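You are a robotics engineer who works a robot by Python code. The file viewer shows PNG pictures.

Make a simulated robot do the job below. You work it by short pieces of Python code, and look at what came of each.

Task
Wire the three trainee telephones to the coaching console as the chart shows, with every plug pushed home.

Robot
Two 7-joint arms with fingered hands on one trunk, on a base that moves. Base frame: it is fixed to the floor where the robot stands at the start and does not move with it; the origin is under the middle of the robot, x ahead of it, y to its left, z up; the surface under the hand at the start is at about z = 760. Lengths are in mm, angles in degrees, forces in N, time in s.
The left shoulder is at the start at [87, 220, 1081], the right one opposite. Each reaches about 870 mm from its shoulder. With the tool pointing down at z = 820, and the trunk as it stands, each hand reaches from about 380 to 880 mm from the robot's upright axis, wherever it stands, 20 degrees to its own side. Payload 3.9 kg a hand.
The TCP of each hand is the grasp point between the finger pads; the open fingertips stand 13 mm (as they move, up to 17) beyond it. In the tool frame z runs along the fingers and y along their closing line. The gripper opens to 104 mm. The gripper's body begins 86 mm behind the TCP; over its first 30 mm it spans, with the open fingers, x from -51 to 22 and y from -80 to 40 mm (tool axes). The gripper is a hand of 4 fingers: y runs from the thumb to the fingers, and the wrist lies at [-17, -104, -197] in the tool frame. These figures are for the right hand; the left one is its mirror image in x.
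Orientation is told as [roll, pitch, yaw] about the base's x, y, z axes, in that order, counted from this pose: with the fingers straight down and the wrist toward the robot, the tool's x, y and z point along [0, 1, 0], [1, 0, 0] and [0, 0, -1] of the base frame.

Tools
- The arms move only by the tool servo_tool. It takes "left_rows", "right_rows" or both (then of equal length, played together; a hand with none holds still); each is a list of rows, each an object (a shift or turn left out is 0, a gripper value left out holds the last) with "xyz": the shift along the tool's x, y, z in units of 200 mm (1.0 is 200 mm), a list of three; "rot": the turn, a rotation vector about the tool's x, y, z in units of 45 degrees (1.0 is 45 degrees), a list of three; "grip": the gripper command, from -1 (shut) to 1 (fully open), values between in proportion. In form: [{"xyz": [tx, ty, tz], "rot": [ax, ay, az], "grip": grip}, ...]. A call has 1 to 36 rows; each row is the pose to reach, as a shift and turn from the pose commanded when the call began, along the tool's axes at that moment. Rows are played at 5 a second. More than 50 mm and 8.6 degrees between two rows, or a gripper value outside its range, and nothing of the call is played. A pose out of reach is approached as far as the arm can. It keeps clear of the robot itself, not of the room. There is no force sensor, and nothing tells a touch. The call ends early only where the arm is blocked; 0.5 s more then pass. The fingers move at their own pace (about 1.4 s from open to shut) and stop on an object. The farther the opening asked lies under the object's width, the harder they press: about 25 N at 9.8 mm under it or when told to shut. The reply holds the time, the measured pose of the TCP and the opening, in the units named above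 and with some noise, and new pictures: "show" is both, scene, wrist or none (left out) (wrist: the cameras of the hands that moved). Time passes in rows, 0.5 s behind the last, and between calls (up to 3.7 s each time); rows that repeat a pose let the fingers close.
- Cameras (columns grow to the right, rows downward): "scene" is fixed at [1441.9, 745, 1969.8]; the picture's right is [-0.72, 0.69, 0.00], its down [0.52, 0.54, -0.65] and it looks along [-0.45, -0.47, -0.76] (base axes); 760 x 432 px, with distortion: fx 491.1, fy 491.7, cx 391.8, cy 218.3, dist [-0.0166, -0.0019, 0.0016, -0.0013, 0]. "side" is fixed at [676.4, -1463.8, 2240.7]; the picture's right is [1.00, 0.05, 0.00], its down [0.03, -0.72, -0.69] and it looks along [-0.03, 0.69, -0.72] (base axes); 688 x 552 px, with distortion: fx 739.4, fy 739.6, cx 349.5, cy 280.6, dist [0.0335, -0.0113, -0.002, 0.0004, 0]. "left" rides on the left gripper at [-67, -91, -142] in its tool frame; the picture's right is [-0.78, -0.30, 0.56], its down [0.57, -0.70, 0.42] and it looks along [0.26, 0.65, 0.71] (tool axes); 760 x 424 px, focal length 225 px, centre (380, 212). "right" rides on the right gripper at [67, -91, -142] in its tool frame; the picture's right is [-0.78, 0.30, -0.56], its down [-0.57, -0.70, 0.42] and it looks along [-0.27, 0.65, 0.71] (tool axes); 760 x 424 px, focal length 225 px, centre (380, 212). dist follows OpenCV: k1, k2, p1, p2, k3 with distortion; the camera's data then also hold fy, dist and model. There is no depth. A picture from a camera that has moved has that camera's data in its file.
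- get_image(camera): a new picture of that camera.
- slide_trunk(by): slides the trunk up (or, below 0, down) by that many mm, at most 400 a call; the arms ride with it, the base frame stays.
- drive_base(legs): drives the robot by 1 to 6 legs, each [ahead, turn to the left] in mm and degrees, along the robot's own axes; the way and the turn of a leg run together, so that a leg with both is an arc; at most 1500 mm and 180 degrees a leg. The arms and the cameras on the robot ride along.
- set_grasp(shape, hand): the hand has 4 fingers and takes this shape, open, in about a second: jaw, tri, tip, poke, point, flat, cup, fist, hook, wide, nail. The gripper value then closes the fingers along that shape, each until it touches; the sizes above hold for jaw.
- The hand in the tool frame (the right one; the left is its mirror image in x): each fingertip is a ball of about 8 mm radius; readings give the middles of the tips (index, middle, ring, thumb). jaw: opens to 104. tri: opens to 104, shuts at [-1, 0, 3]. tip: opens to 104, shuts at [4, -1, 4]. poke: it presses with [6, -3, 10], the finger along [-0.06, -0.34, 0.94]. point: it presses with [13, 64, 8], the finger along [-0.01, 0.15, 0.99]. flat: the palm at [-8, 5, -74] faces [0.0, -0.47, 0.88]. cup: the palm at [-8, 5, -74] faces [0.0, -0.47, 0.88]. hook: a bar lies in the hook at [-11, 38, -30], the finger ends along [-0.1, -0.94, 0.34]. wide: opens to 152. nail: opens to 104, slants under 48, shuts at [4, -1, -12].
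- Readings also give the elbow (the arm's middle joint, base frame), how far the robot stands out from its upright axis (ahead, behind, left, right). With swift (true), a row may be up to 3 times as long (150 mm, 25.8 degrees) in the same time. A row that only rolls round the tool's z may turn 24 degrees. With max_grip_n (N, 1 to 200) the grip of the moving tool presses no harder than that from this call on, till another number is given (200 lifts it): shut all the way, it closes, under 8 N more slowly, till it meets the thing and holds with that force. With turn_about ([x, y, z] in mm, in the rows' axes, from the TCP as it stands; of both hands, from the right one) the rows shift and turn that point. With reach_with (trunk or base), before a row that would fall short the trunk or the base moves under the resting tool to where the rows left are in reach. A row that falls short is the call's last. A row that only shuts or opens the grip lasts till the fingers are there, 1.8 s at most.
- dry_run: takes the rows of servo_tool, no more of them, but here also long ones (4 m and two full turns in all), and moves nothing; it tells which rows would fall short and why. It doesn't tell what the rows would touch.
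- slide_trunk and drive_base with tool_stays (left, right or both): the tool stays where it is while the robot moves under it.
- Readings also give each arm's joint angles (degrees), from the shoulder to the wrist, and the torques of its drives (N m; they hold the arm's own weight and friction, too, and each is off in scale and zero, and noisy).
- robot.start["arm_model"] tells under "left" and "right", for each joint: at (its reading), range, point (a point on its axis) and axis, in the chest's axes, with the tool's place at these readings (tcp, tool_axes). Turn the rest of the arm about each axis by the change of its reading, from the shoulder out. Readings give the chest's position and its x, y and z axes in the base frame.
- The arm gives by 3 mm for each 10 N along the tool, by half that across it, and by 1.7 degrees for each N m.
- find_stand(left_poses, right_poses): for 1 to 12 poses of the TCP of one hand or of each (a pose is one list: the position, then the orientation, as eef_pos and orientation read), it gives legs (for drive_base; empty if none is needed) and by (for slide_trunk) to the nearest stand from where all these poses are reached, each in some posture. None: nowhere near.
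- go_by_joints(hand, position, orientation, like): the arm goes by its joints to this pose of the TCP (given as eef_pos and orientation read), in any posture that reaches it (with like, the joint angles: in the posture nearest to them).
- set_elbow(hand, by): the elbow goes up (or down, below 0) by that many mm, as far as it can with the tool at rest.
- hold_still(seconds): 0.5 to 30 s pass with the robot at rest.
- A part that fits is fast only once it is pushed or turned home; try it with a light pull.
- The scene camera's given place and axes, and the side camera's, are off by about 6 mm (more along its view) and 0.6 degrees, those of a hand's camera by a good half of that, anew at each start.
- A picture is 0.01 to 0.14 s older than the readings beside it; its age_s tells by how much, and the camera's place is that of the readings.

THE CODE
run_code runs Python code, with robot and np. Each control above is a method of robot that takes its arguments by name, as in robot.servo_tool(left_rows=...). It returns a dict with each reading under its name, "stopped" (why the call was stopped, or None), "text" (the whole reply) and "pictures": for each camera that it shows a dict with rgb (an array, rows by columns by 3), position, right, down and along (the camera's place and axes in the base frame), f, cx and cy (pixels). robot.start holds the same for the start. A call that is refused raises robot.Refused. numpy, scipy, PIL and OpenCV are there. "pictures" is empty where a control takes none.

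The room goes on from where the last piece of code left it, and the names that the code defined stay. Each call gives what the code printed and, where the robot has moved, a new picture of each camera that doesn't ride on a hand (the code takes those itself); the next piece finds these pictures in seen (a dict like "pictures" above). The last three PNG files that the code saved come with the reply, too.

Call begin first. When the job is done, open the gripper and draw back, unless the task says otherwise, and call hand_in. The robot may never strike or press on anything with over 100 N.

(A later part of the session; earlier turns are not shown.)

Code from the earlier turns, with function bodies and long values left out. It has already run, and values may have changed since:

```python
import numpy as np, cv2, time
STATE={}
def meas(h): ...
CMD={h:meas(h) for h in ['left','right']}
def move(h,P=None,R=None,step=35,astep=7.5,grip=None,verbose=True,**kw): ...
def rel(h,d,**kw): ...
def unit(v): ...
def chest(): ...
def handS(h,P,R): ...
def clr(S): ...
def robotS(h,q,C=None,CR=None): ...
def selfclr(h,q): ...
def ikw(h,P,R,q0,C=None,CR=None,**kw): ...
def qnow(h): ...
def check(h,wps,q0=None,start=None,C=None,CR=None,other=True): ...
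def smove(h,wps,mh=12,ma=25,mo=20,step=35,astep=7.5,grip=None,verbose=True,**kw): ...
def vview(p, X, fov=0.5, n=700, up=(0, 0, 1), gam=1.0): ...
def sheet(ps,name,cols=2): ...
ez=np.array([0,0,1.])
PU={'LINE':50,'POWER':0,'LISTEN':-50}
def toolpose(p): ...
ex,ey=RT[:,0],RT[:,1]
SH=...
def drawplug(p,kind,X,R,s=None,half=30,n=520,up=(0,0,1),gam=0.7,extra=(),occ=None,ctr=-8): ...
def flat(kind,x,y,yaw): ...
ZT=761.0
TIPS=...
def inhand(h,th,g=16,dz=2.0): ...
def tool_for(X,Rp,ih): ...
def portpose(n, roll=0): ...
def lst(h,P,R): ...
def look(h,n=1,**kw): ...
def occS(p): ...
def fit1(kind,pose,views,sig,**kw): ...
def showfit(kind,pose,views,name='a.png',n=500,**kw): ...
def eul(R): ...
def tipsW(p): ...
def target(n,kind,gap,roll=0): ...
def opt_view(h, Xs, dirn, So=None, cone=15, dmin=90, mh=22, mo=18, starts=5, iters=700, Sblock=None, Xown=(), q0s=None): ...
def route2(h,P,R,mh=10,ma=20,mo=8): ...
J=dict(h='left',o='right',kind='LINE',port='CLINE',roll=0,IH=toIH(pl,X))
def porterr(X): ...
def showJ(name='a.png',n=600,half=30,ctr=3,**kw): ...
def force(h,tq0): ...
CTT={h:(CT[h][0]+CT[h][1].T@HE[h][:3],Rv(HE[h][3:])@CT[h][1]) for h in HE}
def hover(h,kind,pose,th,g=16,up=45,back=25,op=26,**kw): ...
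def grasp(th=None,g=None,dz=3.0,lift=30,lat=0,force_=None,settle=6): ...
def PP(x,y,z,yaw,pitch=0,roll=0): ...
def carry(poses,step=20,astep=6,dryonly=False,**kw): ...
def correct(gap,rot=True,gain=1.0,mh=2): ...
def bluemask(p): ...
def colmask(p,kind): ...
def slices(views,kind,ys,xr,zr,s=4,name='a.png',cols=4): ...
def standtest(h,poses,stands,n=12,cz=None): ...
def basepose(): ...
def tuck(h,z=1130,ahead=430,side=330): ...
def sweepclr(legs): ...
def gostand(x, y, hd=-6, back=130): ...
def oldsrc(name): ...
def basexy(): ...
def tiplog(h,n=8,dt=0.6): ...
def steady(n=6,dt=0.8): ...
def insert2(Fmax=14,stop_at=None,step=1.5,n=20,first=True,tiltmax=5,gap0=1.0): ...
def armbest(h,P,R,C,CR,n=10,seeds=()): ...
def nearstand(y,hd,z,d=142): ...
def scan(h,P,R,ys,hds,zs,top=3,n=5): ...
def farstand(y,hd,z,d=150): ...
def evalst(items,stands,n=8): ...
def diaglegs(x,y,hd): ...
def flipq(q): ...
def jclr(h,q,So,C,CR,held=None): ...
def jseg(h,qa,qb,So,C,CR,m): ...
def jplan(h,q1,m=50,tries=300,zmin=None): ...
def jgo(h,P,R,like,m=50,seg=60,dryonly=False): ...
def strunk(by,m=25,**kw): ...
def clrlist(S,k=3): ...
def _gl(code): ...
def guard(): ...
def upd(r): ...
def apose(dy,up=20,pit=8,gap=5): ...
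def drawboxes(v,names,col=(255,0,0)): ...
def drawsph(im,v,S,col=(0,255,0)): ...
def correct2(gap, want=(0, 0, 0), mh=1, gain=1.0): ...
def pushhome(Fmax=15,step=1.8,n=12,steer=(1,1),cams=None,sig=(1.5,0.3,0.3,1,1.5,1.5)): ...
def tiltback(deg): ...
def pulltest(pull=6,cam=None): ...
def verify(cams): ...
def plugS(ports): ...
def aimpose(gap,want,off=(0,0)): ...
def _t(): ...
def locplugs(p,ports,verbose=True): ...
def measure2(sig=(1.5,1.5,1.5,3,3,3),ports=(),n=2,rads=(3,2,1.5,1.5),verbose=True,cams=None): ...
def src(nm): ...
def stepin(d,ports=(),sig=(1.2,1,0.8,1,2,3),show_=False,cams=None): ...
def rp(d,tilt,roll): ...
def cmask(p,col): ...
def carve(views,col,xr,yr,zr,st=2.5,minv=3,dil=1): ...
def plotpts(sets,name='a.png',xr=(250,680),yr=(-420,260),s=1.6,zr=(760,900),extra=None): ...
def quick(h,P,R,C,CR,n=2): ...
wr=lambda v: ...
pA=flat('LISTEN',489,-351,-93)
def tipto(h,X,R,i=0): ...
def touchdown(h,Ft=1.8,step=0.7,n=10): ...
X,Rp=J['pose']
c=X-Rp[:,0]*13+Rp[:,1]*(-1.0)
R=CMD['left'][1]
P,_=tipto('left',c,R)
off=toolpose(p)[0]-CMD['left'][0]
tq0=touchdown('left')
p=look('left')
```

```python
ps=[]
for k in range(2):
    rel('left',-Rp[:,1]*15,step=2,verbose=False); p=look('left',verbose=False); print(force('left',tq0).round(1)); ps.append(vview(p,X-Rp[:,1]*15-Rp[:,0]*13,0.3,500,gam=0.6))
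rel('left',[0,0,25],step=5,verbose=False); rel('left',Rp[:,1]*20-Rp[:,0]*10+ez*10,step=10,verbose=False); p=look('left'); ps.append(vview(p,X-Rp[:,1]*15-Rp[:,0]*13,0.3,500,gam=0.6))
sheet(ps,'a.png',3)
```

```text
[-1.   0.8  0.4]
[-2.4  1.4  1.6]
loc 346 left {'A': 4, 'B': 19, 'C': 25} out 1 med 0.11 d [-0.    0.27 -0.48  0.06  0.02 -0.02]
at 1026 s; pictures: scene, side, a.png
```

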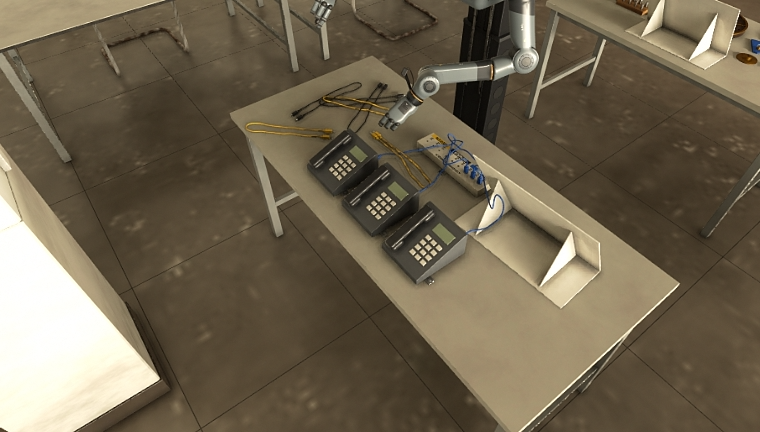

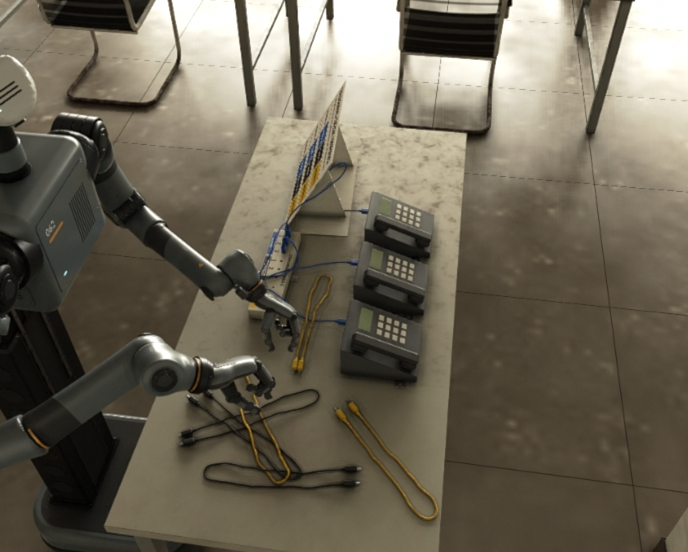

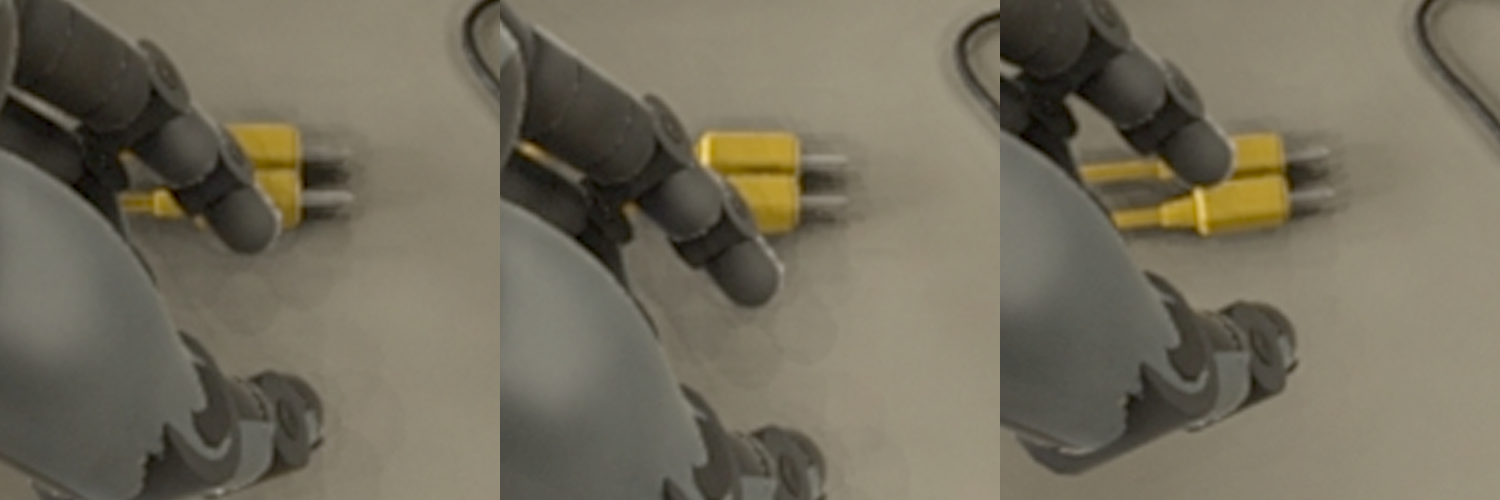

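```python
rel('left',np.array([0,22,5]),step=10,verbose=False); p=look('left')
XA=fit1('LISTEN',flat('LISTEN',484,-349,-91),[p],(3,3,0.3,1,1,6),rads=(4,3,2,1.5,1.5))
XB=fit1('LISTEN',flat('LISTEN',501,-351,-93),[p],(2,2,0.3,1,1,4),rads=(3,2,1.5,1.5))
print(XA[0],eul(XA[1]),XB[0],eul(XB[1]))
sheet([drawplug(p,'LISTEN',*X_,n=500,occ=occS(p),half=40,gam=0.6) for X_ in (XA,XB)],'a.png',2)
```

```text
loc 347 left {'A': 6, 'B': 19, 'C': 26} out 3 med 0.13 d [ 0.03 -0.41 -0.66  0.04 -0.05  0.03]
fit LISTEN [(347, 37, 81)] dx [-0.45  4.68 -0.03  0.5   0.05 -3.94] sd [0.2  0.19 0.3  0.98 0.98 0.71] {}
fit LISTEN [(347, 55, 77)] dx [-0.38  0.84  0.04 -0.14  0.17 -2.01] sd [0.19 0.2  0.3  0.98 0.98 0.81] {}
[ 487.86 -348.59  767.01] [  0.5    0.07 -94.94] [ 501.44 -350.63  767.06] [ -0.14   0.16 -95.02]
at 1027 s; pictures: scene, side, a.png
```

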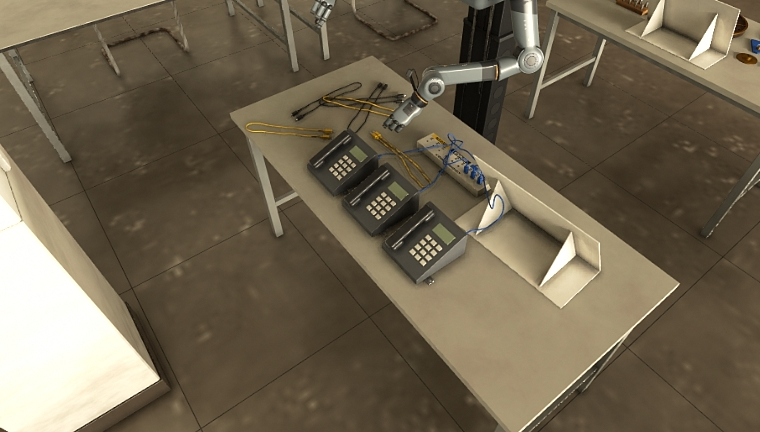

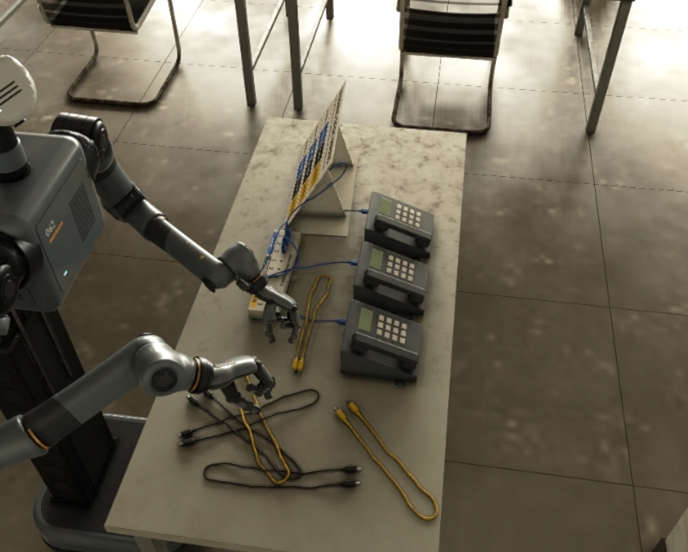

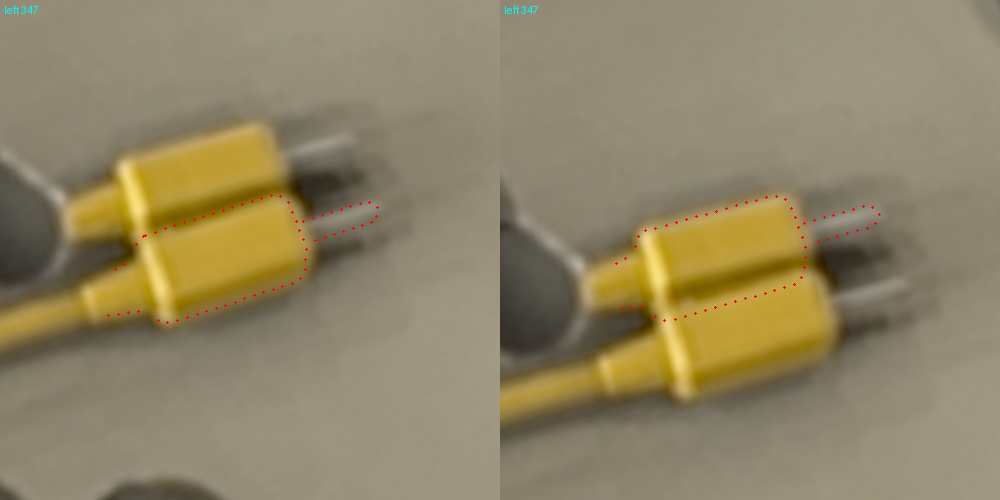

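```python
Rp=XA[1]; c=XA[0]-Rp[:,0]*13+Rp[:,1]*6.0; c[2]=ZT+12.1+8
R=CMD['left'][1]; P,_=tipto('left',c,R)
smove('left',[(P+ez*20,R),(P+ez*6,R)],mh=1,step=10,verbose=False)
p=look('left',verbose=False); off=toolpose(p)[0]-CMD['left'][0]
move('left',P-off+ez*1.0,R,step=2,verbose=False)
tq0=touchdown('left',Ft=3.5)
ps=[]
for k in range(6):
    F=force('left',tq0)
    rel('left',-Rp[:,1]*3-ez*(0.3 if -F[2]<3 else 0),step=1.5,verbose=False); p=look('left',verbose=False); print(force('left',tq0).round(1),tipsW(p)[0].round(1)); ps.append(vview(p,XA[0]-Rp[:,1]*6-Rp[:,0]*8,0.2,400,gam=0.6))
sheet(ps,'a.png',3)
```

```text
F [-1.7  0.3  1.4] tip z [np.float64(780.5), np.float64(782.6)]
  F [-1.7  0.6  0.9] tip z [np.float64(780.5), np.float64(782.6)]
  F [-1.3 -0.2  0.2] tip z [np.float64(781.0), np.float64(783.1)]
  F [-0.9  0.   0.2] tip z [np.float64(781.0), np.float64(783.1)]
  F [-2.3  0.4 -1. ] tip z [np.float64(780.9), np.float64(782.8)]
  F [-0.1 -0.5 -4.2] tip z [np.float64(779.2), np.float64(780.8)]
[-1.2  0.4 -3.6] [ 493.1 -333.8  779.7]
[-3.4  0.4 -2. ] [ 489.2 -334.1  779.6]
[-5.2  1.8 -1.8] [ 487.5 -334.3  780.2]
[-2.5 -0.  -5.2] [ 484.6 -334.1  780.3]
[-3.1  0.5 -4. ] [ 479.8 -333.9  780. ]
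[-4.6  0.8 -2.8] [ 478.4 -333.6  779.3]
at 1045 s; pictures: scene, side, a.png
```

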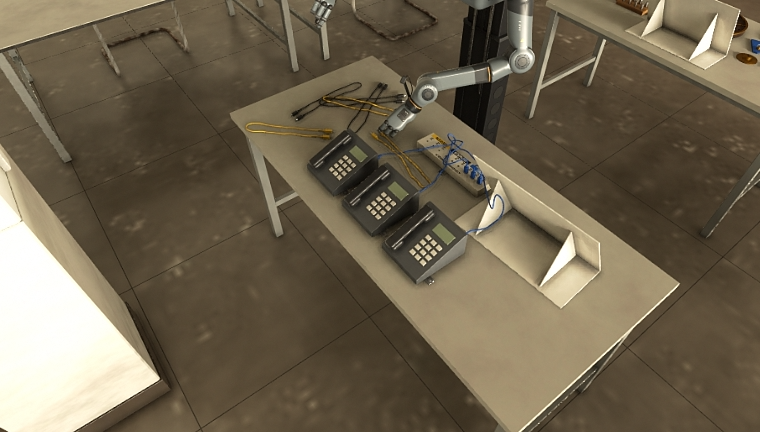

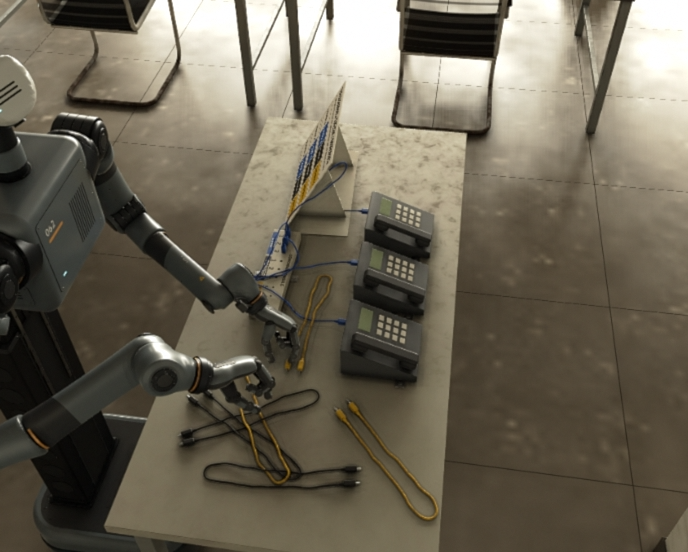

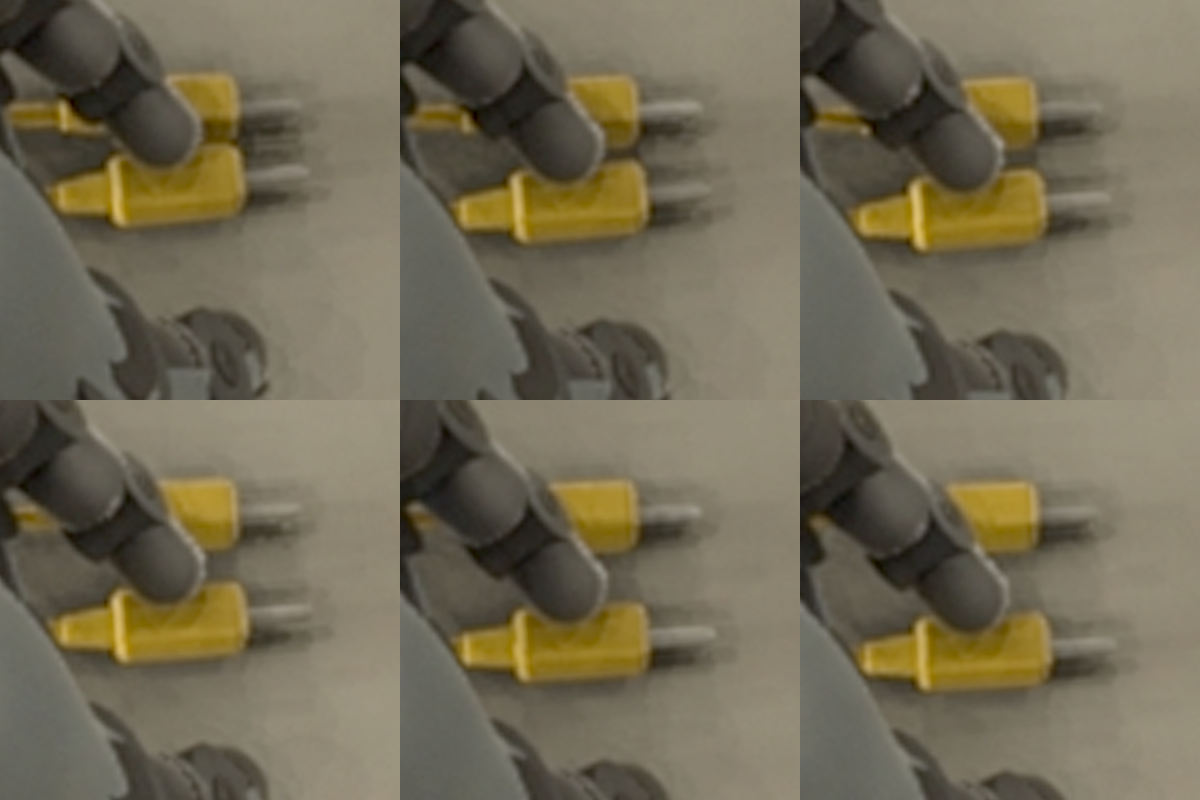

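```python
for k in range(3):
    rel('left',-Rp[:,1]*7-ez*0.3,step=1.5,verbose=False); print(force('left',tq0).round(1))
rel('left',[0,0,20],step=4,verbose=False)
hover('left','LISTEN',flat('LISTEN',449,-347,-95),33,g=19,up=40,back=30,op=28,mh=5)
```

```text
[-3.6 -0.3 -5.6]
[-4.7  0.9 -4.2]
[-6.6  1.3 -6.3]
loc 355 left {'A': 4, 'B': 20, 'C': 26} out 1 med 0.12 d [ 0.03  0.29 -0.21  0.05  0.01  0.  ]
fit LISTEN [(355, 74, 94)] dx [ -3.66  -4.81  -0.    -0.32   0.02 -14.68] sd [0.17 0.12 0.3  0.87 0.97 0.5 ] {}
plug [ 441.53 -342.28  767.05] [  -0.32   -0.02 -109.68] q [ -5.3  27.6 -32.6 103.   11.4 -42.3  66. ]
at 1052 s; pictures: scene, side, a.png
```

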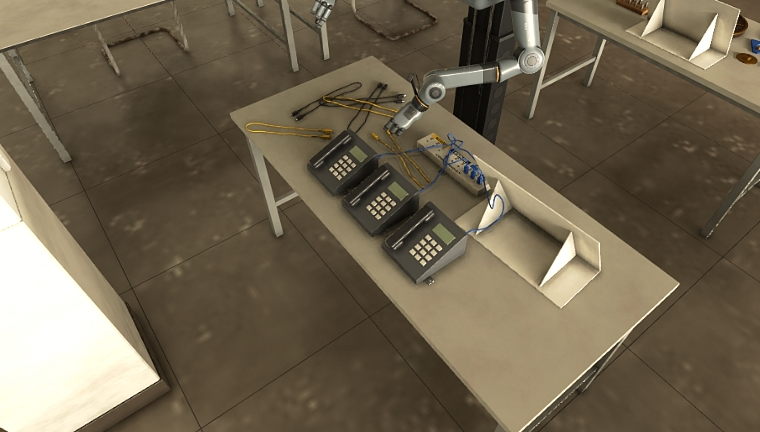

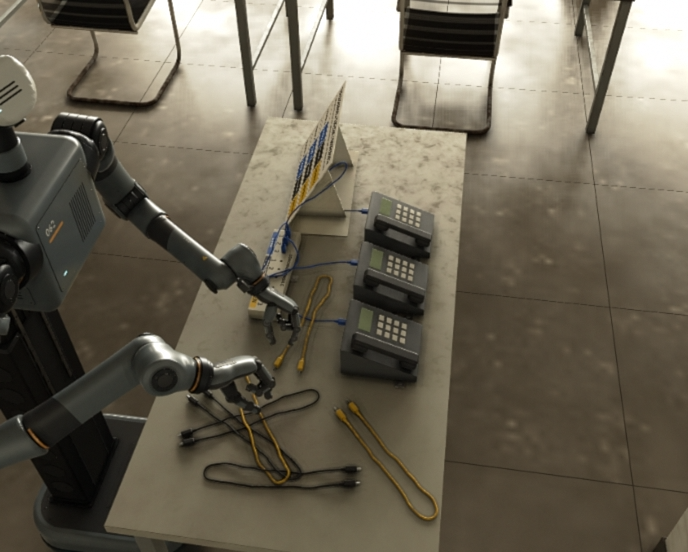

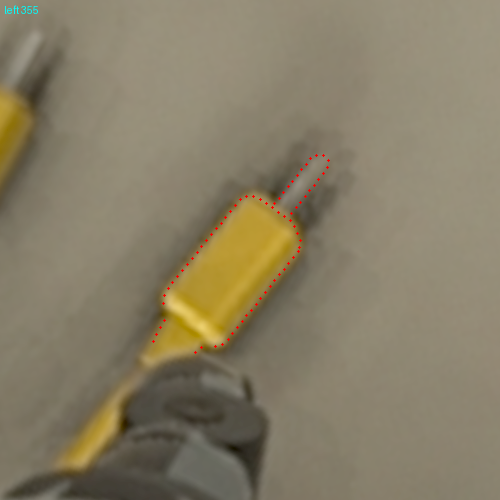

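```python
def dirv(yaw,el): return np.array([np.cos(np.radians(el))*np.cos(np.radians(yaw)),np.cos(np.radians(el))*np.sin(np.radians(yaw)),np.sin(np.radians(el))])
def planview(h,port,kind,roll,ih,dirs,q0=None,starts=4,**kw):
    o='left' if h=='right' else 'right'; P,R=tool_for(*target(port,kind,2,roll),ih); q,e=ikw(h,P,R,qnow(h) if q0 is None else q0,marg=8)
    So=robotS(h,q); print('holder q',q.round(),'err %.1f'%e,'arm',clr(So[39:]),'self %.0f'%selfclr(h,q)); Xp,Rp=portpose(port,roll); out=[]
    own=[Xp-ey*35+ez*20,Xp+ez*35,Xp-Rp[:,0]*40] if port[0] in 'ABC' and port[1:] in PU else [Xp-ex*25,Xp-ey*30,Xp+ey*30,Xp-Rp[:,0]*40]
    c0=unit(P+R@CTT[h][0]-Xp)
    for d in dirs:
        res=opt_view(o,[Xp-Rp[:,0]*2,Xp-Rp[:,0]*10],dirv(*d),So=So,Xown=own,starts=starts,**kw)
        for c,pen,P2,R2,L,ang,q2 in res[:2]:
            v=unit(P2+R2@CTT[o][0]-Xp); print(' ',len(out),d,'cost %.2f pen %.1f L %.0f'%(c,pen,L),'yaw %.0f el %.0f sep %.0f'%(np.degrees(np.arctan2(v[1],v[0])),np.degrees(np.arcsin(v[2])),np.degrees(np.arccos(v@c0))),P2.round(),q2.round()); out.append((P2,R2,q2))
    return out
ih=inhand('left',33,17,3.2)
VW=planview('left','LISTEN2','LISTEN',45,ih,[(-60,25),(-20,30),(-85,25)])
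```

```text
holder q [-22.  44. -36.  99. -85. -38.  69.] err 0.2 arm (128.8, 9, 'table') self 91
  0 (-60, 25) cost 5.00 pen 0.0 L 210 yaw -78 el 28 sep 81 [ 555. -162.  897.] [  60.  -11. -114.   19.   53.   47.    8.]
  1 (-60, 25) cost 5.07 pen 0.0 L 222 yaw -78 el 33 sep 79 [ 576. -196.  853.] [ 55.  -4. -57.  36. 116. -22. -91.]
  2 (-20, 30) cost 6.12 pen 0.0 L 265 yaw -80 el 36 sep 78 [ 575. -258.  847.] [  75.   -9. -104.   36. -130.   36.  106.]
  3 (-20, 30) cost 6.12 pen 0.0 L 271 yaw -63 el 35 sep 91 [ 513. -163.  863.] [  58.  -10. -127.   29.   77.   36.  154.]
  4 (-85, 25) cost 4.52 pen 0.0 L 136 yaw -99 el 29 sep 62 [ 521. -124.  895.] [ 34. -10. -63.  44.  12.  22. -30.]
  5 (-85, 25) cost 4.62 pen 0.0 L 150 yaw -97 el 33 sep 64 [ 545. -151.  861.] [ 35.  -9. -50.  53.  73.  -6. -82.]
at 1052 s; pictures: none, as the robot has not moved
```

```python
def poly(pts,st=5):
    pts=np.array(pts,float); s=np.r_[0,np.cumsum(np.linalg.norm(np.diff(pts,axis=0),axis=1))]; t=np.arange(0,s[-1],st); return np.stack([np.interp(t,s,pts[:,i]) for i in range(3)],1)
SOFT={'B1':poly([(430,106,835),(428,95,855),(421,75,861),(408,35,862),(400,0,856),(390,-50,843),(375,-85,835),(345,-112,825),(328,-112,812),(340,-92,802),(385,-95,797),(410,-113,797),(450,-145,790),(490,-180,778),(560,-210,795)]),
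'B2':poly([(423,42,835),(430,36,857),(455,20,845),(472,-10,818),(450,-40,803),(425,-54,797),(380,-56,797),(315,-63,790),(315,-90,795),(340,-98,803),(380,-72,805),(420,-48,802),(480,-17,795),(600,2,798)])}
def softclr(S):
    out=[]
    for n,pl in SOFT.items():
        D=np.linalg.norm(S[:,None,:3]-pl[None],axis=2)-S[:,3:4]-2.3; i,j=np.unravel_index(D.argmin(),D.shape); out.append((n,round(D.min()),int(i),pl[j].round().astype(int).tolist()))
    return out
for r in (0,20,35,50): print(r,softclr(handS('left',*tool_for(*target('LISTEN2','LISTEN',-13.8,r),ih))))
VW=planview('left','LISTEN2','LISTEN',28,ih,[(-70,22),(-95,22)])
```

```text
0 [('B1', -11, 12, [368, -92, 833]), ('B2', 11, 12, [361, -84, 804])]
20 [('B1', -13, 12, [353, -105, 828]), ('B2', 15, 12, [349, -92, 803])]
35 [('B1', -5, 12, [346, -111, 825]), ('B2', 20, 12, [340, -98, 803])]
50 [('B1', 9, 12, [346, -111, 825]), ('B2', 30, 11, [344, -95, 803])]
holder q [-34. -10.  10.  97. -80.  33.  11.] err 0.0 arm (124.2, 9, 'table') self -40
  0 (-70, 22) cost 4.75 pen 0.0 L 168 yaw -85 el 28 sep 89 [ 547. -142.  881.] [  49.  -10.  -42.   32.  138.  -32. -146.]
  1 (-70, 22) cost 4.91 pen 0.0 L 217 yaw -82 el 29 sep 91 [ 364. -155.  959.] [  56.  -10.  -46.   29.  131.  -93. -157.]
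  2 (-95, 22) cost 4.61 pen 0.0 L 151 yaw -100 el 34 sep 75 [ 524. -132.  895.] [ 33.  -9. -60.  48.   3.  14. -18.]
  3 (-95, 22) cost 4.62 pen 0.0 L 137 yaw -109 el 35 sep 68 [ 512. -117.  878.] [ 48.  -6. -86.  46.  60.  27. -25.]
at 1052 s; pictures: none, as the robot has not moved
```

```python
grasp(33,18,dz=3.0,lift=30,force_=15,settle=3); steady(4)
```

```text
down: off [ 1.43 -0.88  0.62] perr [ 2.67 -1.88  1.08] F [-1.3  0.6 -2.8]
closed 7.4 [ -7.4   7.6   3.9   0.3 -13.4   3.6]
fit LISTEN [(357, 44, 69)] dx [-0.1  -1.63 -1.01  5.11  1.71 -2.55] sd [0.19 0.4  0.91 2.24 2.34 0.96] {}
held 7.0 [ -7.8   8.7   3.7   0.4 -13.5   3. ] tips in plug [array([-16.7,  11.9,   3.4]), array([-17. , -11.7,   4.6])] [   5.22    1.96 -112.04]
[[0.0, -0.0, -0.0, -0.0], [-0.0, -0.0, -0.0, 0.2], [-0.0, -0.1, -0.0, -0.1], [-0.0, -0.1, -0.0, -0.1]]
at 1065 s; pictures: scene, side, a.png
```

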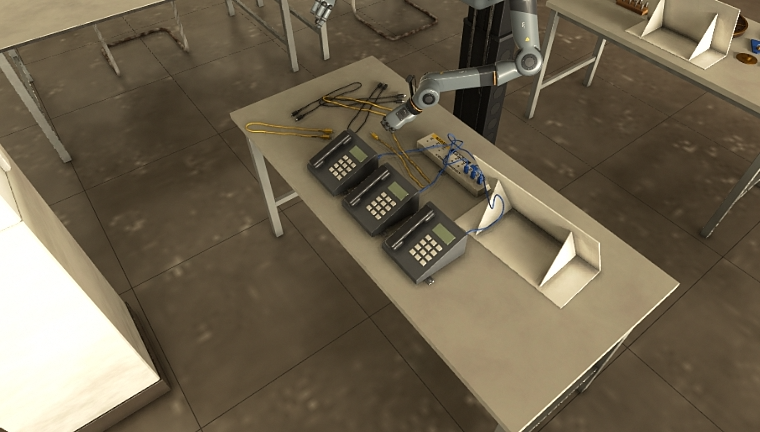

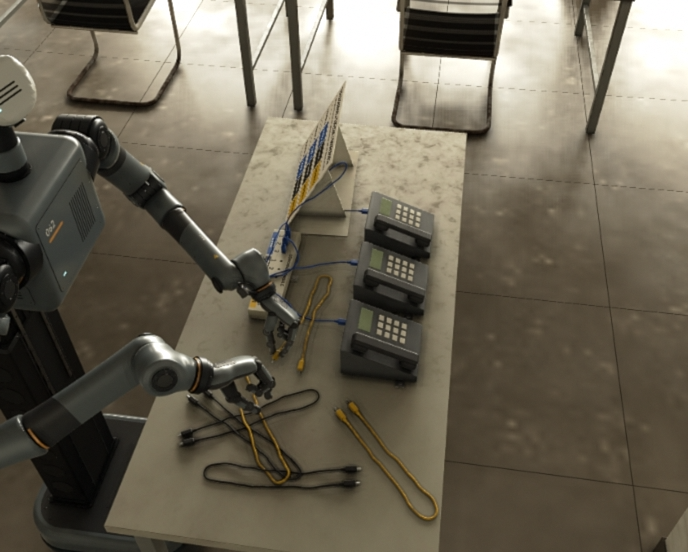

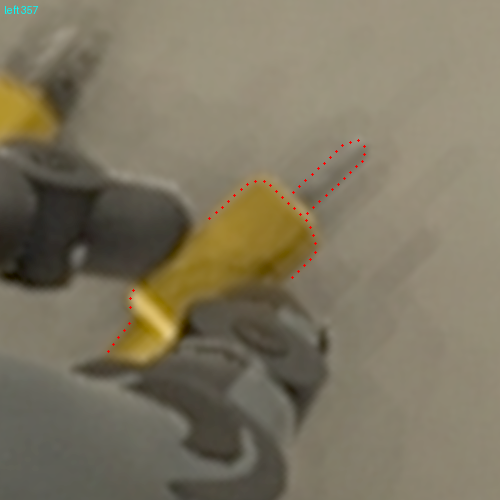

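```python
J.update(port='LISTEN2',roll=45); Xp,Rp=portpose('LISTEN2',45)
path=[PP(428,-305,835,-120,30),PP(412,-225,858,-132,65),(Xp+ez*50,Rp),(Xp+ez*32,Rp)]
carry(path,dryonly=True)
carry(path,step=12,astep=4,mh=12)
p=look('left'); sheet([vview(p,Xp+ez*40,0.8,700,gam=0.6)],'a.png',1)
```

```text
{'hand': (37.5, 0, 'table'), 'arm': (147.2, 9, 'table'), 'marg': 26, 'ikerr': np.float64(0.0), 'other': 302, 'self': 87, 'q': array([ -7.,  58., -58., 104., -67., -59.,  72.])} True
left at [404.3, -133.9, 847.1] [53.7, -16.7, -37.5] err [ 1.74 -1.52  0.12] [ 0.16 -0.05  0.1 ] q [-6.4, 57.4, -58.4, 103.8, -66.6, -59.4, 71.8] gap 7.4
   clr (37.5, 0, 'table') (147.2, 9, 'table') now arm (146.5, 9, 'table')
loc 358 left {'con': 8, 'A': 10, 'B': 9, 'C': 26} out 2 med 0.16 d [-0.26  0.42 -0.59  0.02  0.01 -0.07]
at 1072 s; pictures: scene, side, a.png
```

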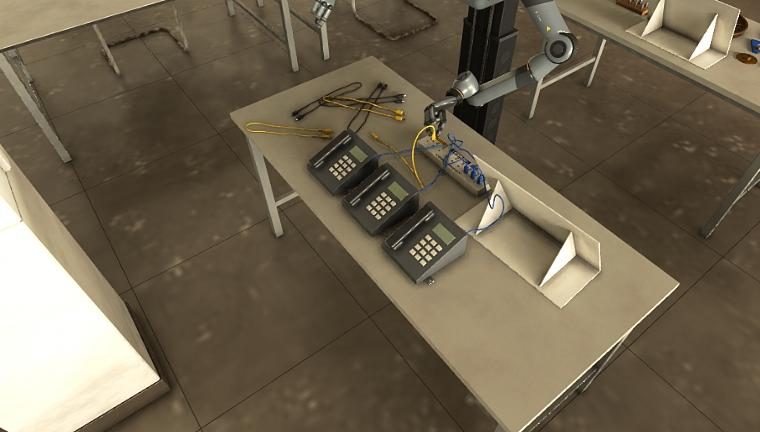

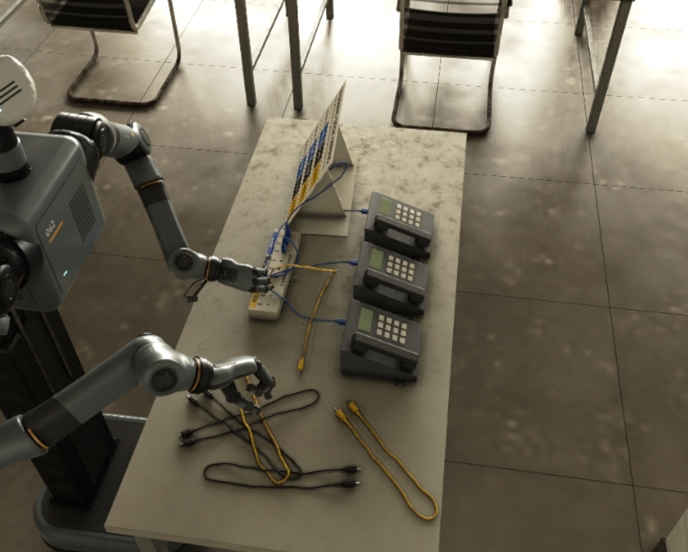

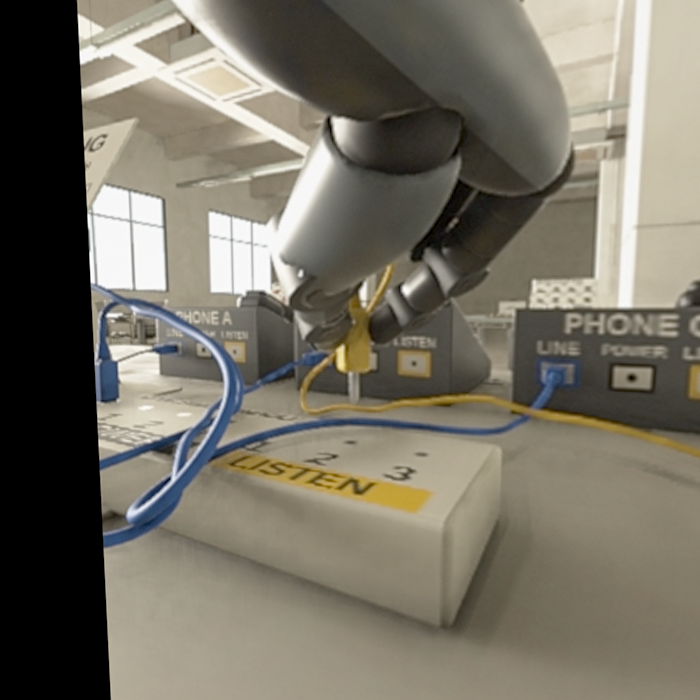

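```python
VW=planview('left','LISTEN2','LISTEN',45,J['IH'],[(-92,24)],starts=6,q0s=[[34,-10,-63,44,12,22,-30],[35,-9,-50,53,73,-6,-82]])
print(qnow('right'))
for P,R,q in VW:
    w=route2('right',P,R); print(None if w is None else check('right',w))
```

```text
holder q [ -6.  56. -59. 100. -68. -59.  74.] err 0.0 arm (131.8, 9, 'table') self 87
  0 (-92, 24) cost 4.53 pen 0.0 L 134 yaw -99 el 19 sep 56 [ 497. -123.  908.] [ 50. -10. -99.  32.  55.  54. -26.]
  1 (-92, 24) cost 4.56 pen 0.0 L 145 yaw -99 el 28 sep 57 [ 520. -133.  901.] [ 32.  -8. -62.  47.   9.  21. -29.]
[  0.9  56.2 -10.8 132.3  40.9 -51.2 -19.2]
{'hand': (55.4, 37, 'table'), 'arm': (102.8, 9, 'table'), 'marg': 11, 'ikerr': np.float64(0.2), 'other': 20, 'self': 72, 'q': array([ 46., -11., -92.,  29.,  45.,  53., -23.])}
{'hand': (80.2, 36, 'console'), 'arm': (140.0, 9, 'table'), 'marg': 11, 'ikerr': np.float64(0.1), 'other': 28, 'self': 44, 'q': array([ 35.,  -6., -67.,  51.,  25.,  19., -38.])}
at 1072 s; pictures: scene, side
```

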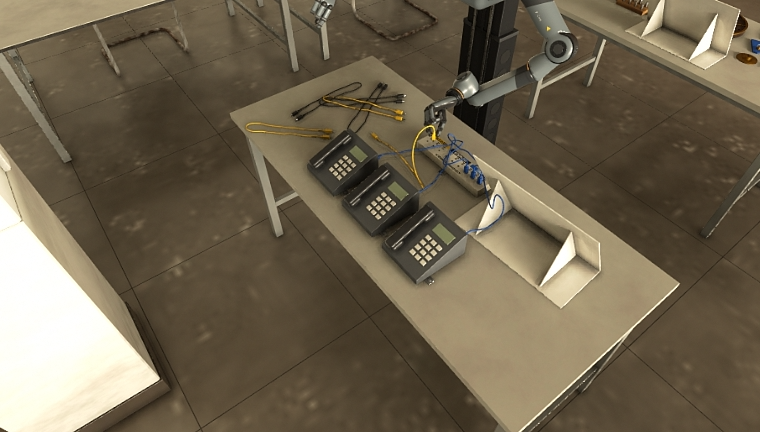

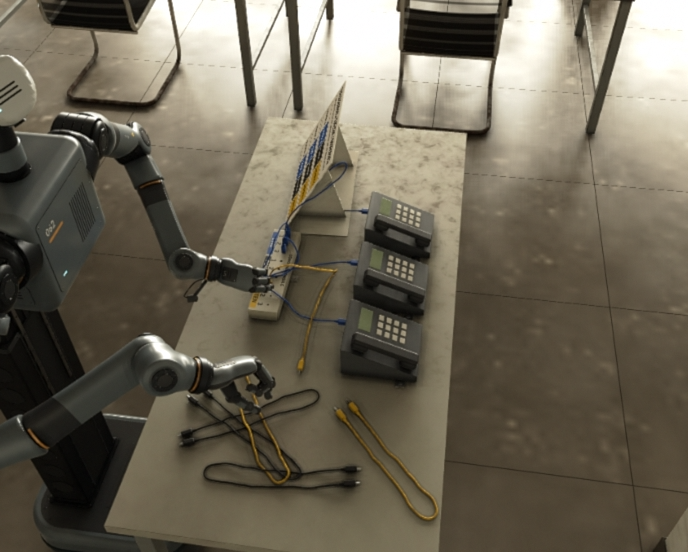

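```python
P,R,q=VW[1]; smove('right',route2('right',P,R),mh=10,ma=20,mo=8,verbose=False)
measure2(sig=(2,2,2,4,6,6),rads=(5,4,3,2,1.5,1.5)); showJ(n=650,half=35)
```

```text
loc 359 left {'con': 8, 'A': 8, 'B': 9, 'C': 24} out 2 med 0.16 d [-0.54 -0.08 -0.06  0.03 -0.   -0.  ]
loc 360 right {'con': 1, 'B': 23} out 1 med 0.08 d [-0.56 -0.75 -0.7  -0.06 -0.03  0.01]
fit LISTEN [(359, 52, 74), (360, 72, 151)] dx [ 1.48 -0.32 -0.62  2.78 -3.18 -0.23] sd [0.06 0.06 0.08 1.55 0.32 0.24] {}
   TIP (in, y, z) [-16.66   0.88  -0.34] ANG [ 2.64 -3.17 -0.32] thumb [0.0, -14.2, 3.0]
at 1076 s; pictures: scene, side, a.png
```

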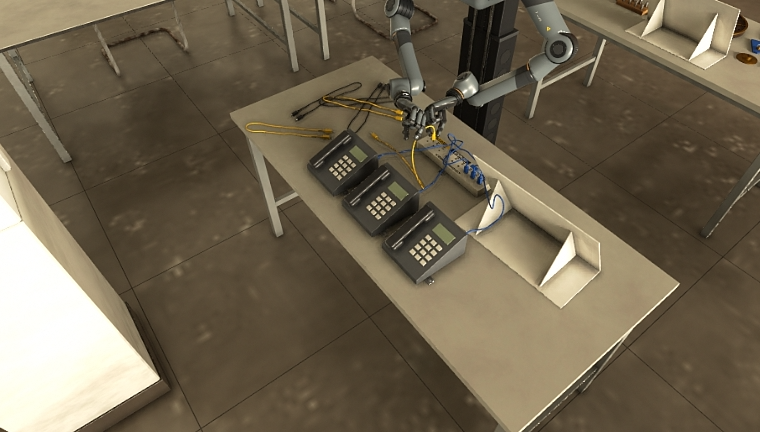

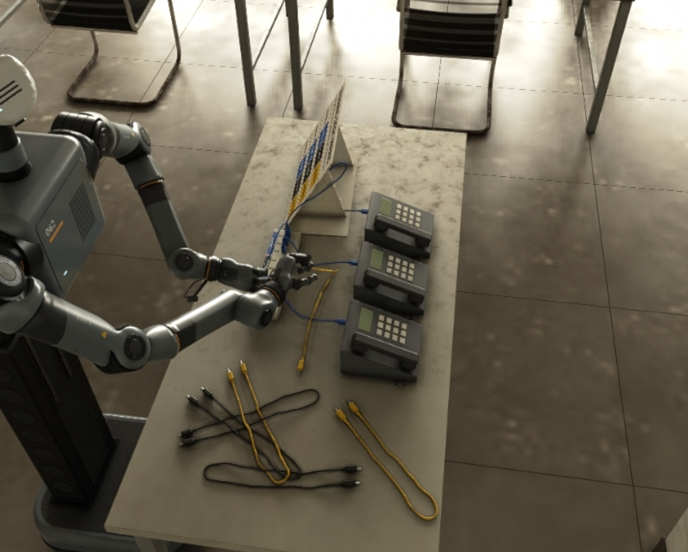

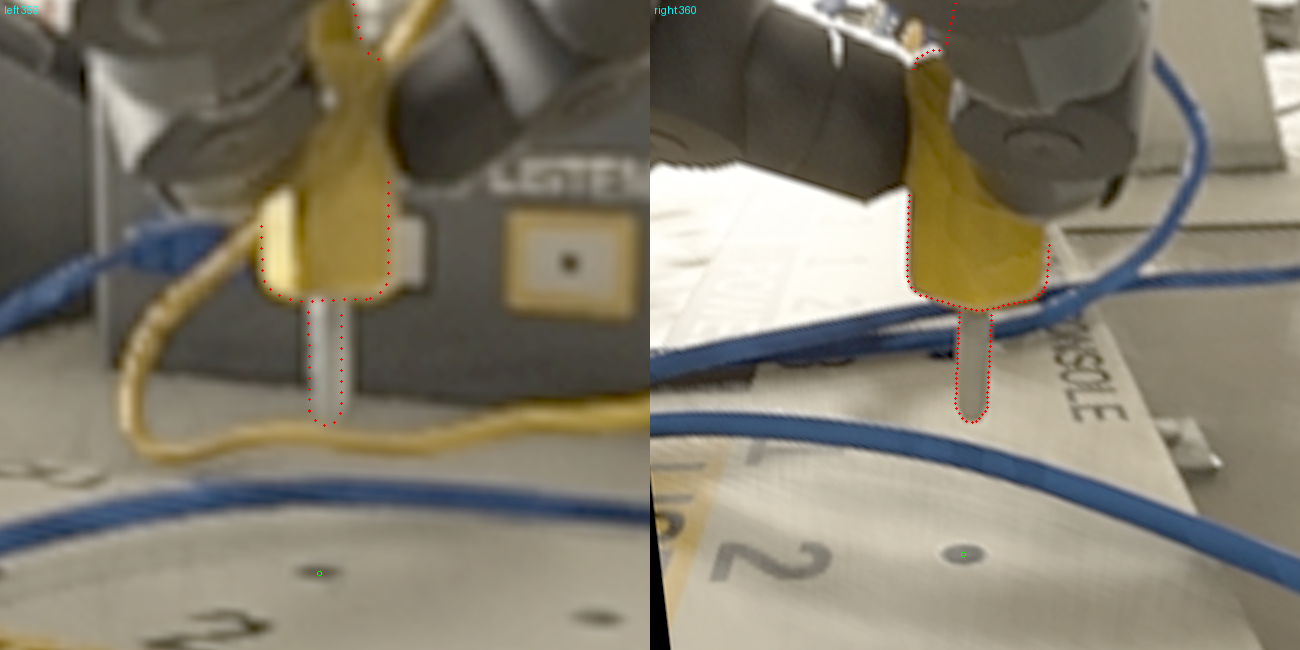

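```python
correct(3); measure2(verbose=False); correct(2,gain=0.7); measure2(); showJ(n=650,half=26)
```

```text
to home: clr (9.7, 8, 'console') (108.1, 9, 'table') other 24 marg 45
   TIP (in, y, z) [-3.44  0.91  0.94] ANG [-0.94  0.68  2.89] thumb [-1.3, -13.7, 3.2]
   to home: clr (9.8, 8, 'console') (112.1, 9, 'table') other 22 marg 44
loc 363 left {'con': 4, 'A': 9, 'B': 5, 'C': 27} out 2 med 0.11 d [-0.61 -0.42  0.47  0.02 -0.01  0.02]
loc 364 right {'con': 1, 'B': 21} out 0 med 0.08 d [-0.21 -1.13 -0.72 -0.   -0.05  0.04]
fit LISTEN [(363, 47, 72), (364, 80, 135)] dx [ 0.17  0.38 -0.7  -2.89 -0.94 -0.7 ] sd [0.06 0.08 0.1  1.7  0.34 0.28] {}
   TIP (in, y, z) [-1.28  0.06  0.54] ANG [-3.84 -1.07  0.38] thumb [-1.3, -13.7, 3.2]
at 1079 s; pictures: scene, side, a.png
```

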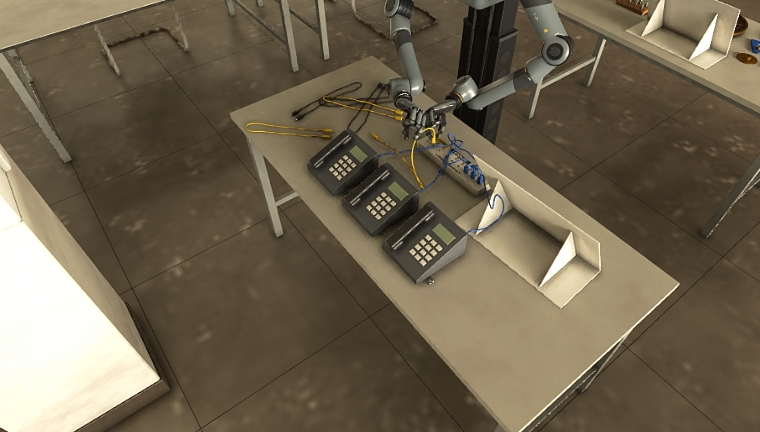

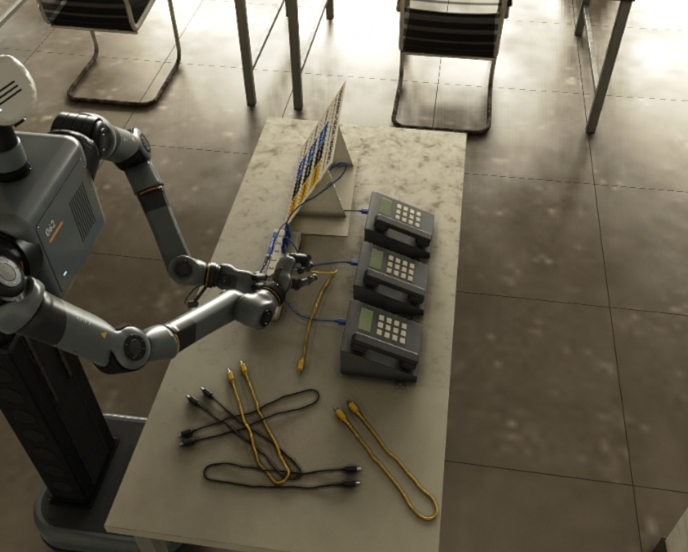

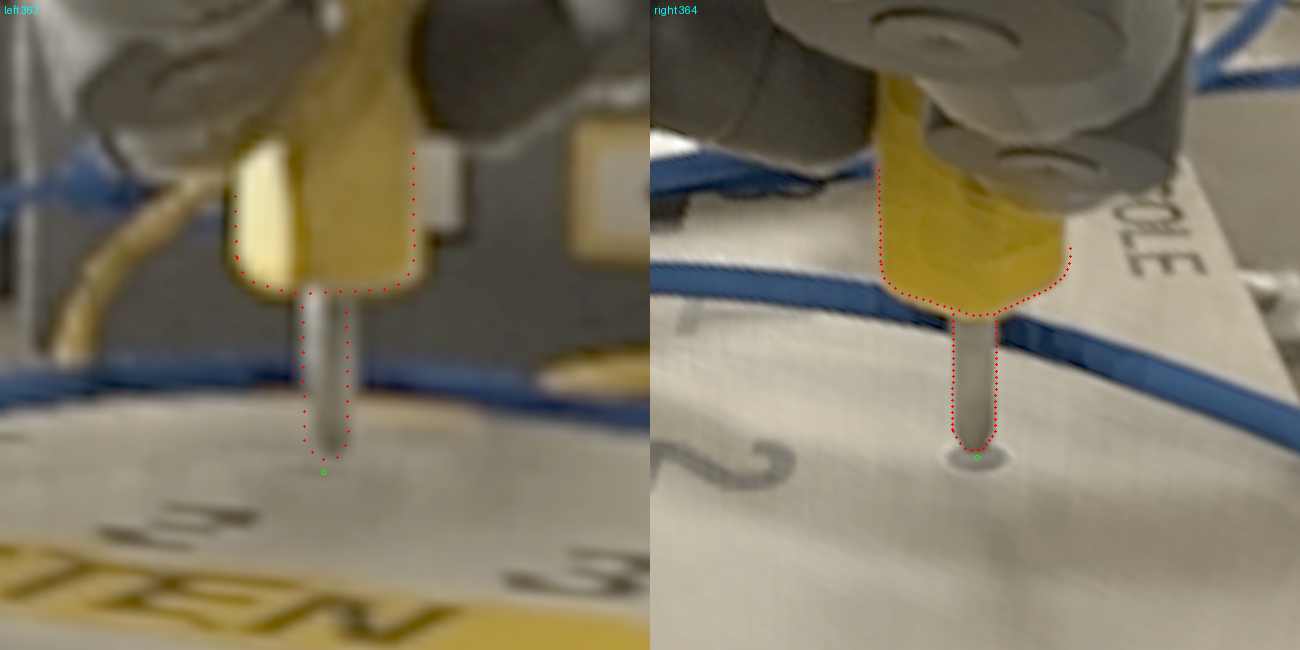

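```python
def startin():
    h=J['h']; upd(robot.hold_still(seconds=0.5)); J['tq0']=np.array(STATE[h+'_joint torques']); J['adv']=0; J['lat']=np.zeros(2); J['pics']=[]; J['F']=np.zeros(3)
def feed(stop_at=7,Fmax=8,n=12,step=1.5,ports=(),tiltmax=6,cams=None):
    ln=SH[J['kind']]['ln']
    for k in range(n):
        tip,ang=porterr(J['X'])
        if tip[0]<0.5: lat=np.clip(-tip[1:]*0.7,-1,1)
        else:
            lat=np.clip(np.radians([ang[2],-ang[1]])*20*0.5,-0.6,0.6); lat=np.clip(J['lat']+lat,-4,4)-J['lat']; J['lat']+=lat
        tip2,ang=stepin([step,*lat],ports,sig=(1.5,1,1,1,2,2) if tip[0]<4 else (2,0.5,0.5,1,1.5,1.5),cams=cams); F=J['F']
        if np.linalg.norm(ang[1:])>tiltmax: print('TILT'); return False
        if tip2[0]<1.5 and F[0]>4: print('JAM at the mouth'); return False
        if tip2[0]>=stop_at: return True
        if F[0]>=Fmax: print('force'); return False
    return False
startin(); print(feed(7,8)); showJ(n=650,half=26)
```

```text
TIP (in, y, z) [-0.55 -0.35 -0.71] ANG [-4.15 -1.34 -0.97] thumb [-0.2, -12.6, 3.4]
      adv 1.5 F [ 0.5  0.1 -0.5] gap 7.1
   TIP (in, y, z) [ 0.89 -0.25  0.43] ANG [-4.51 -1.1  -1.13] thumb [-0.2, -12.6, 3.4]
      adv 3.0 F [ 0.6  0.4 -0.6] gap 7.1
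   TIP (in, y, z) [ 2.74 -0.26 -0.12] ANG [-4.26 -0.62 -1.29] thumb [-0.2, -12.6, 3.4]
      adv 4.5 F [ 0.9 -0.7  0.1] gap 7.2
   TIP (in, y, z) [3.21 0.18 0.32] ANG [-4.13 -0.97 -1.06] thumb [-0.2, -12.6, 3.4]
      adv 6.0 F [ 2.5  0.6 -0.9] gap 7.2
   TIP (in, y, z) [3.99 0.03 0.14] ANG [-3.93  0.67 -1.98] thumb [0.6, -11.9, 1.9]
      adv 7.5 F [ 3.6  0.1 -1.4] gap 7.2
   TIP (in, y, z) [ 4.34 -0.21 -0.75] ANG [-3.88  0.94 -1.72] thumb [0.6, -11.9, 1.9]
      adv 9.0 F [ 4.6 -1.5 -1.3] gap 7.4
   TIP (in, y, z) [ 6.36 -0.44 -1.21] ANG [-4.18  2.13 -0.73] thumb [0.6, -13.2, 3.4]
      adv 10.5 F [ 3.9 -1.2 -0.5] gap 6.9
   TIP (in, y, z) [ 7.4  -0.3  -1.28] ANG [-4.21  2.65 -0.62] thumb [0.6, -13.2, 3.4]
      adv 12.0 F [ 5.3 -1.3 -0.9] gap 6.9
True
at 1089 s; pictures: scene, side, a.png
```

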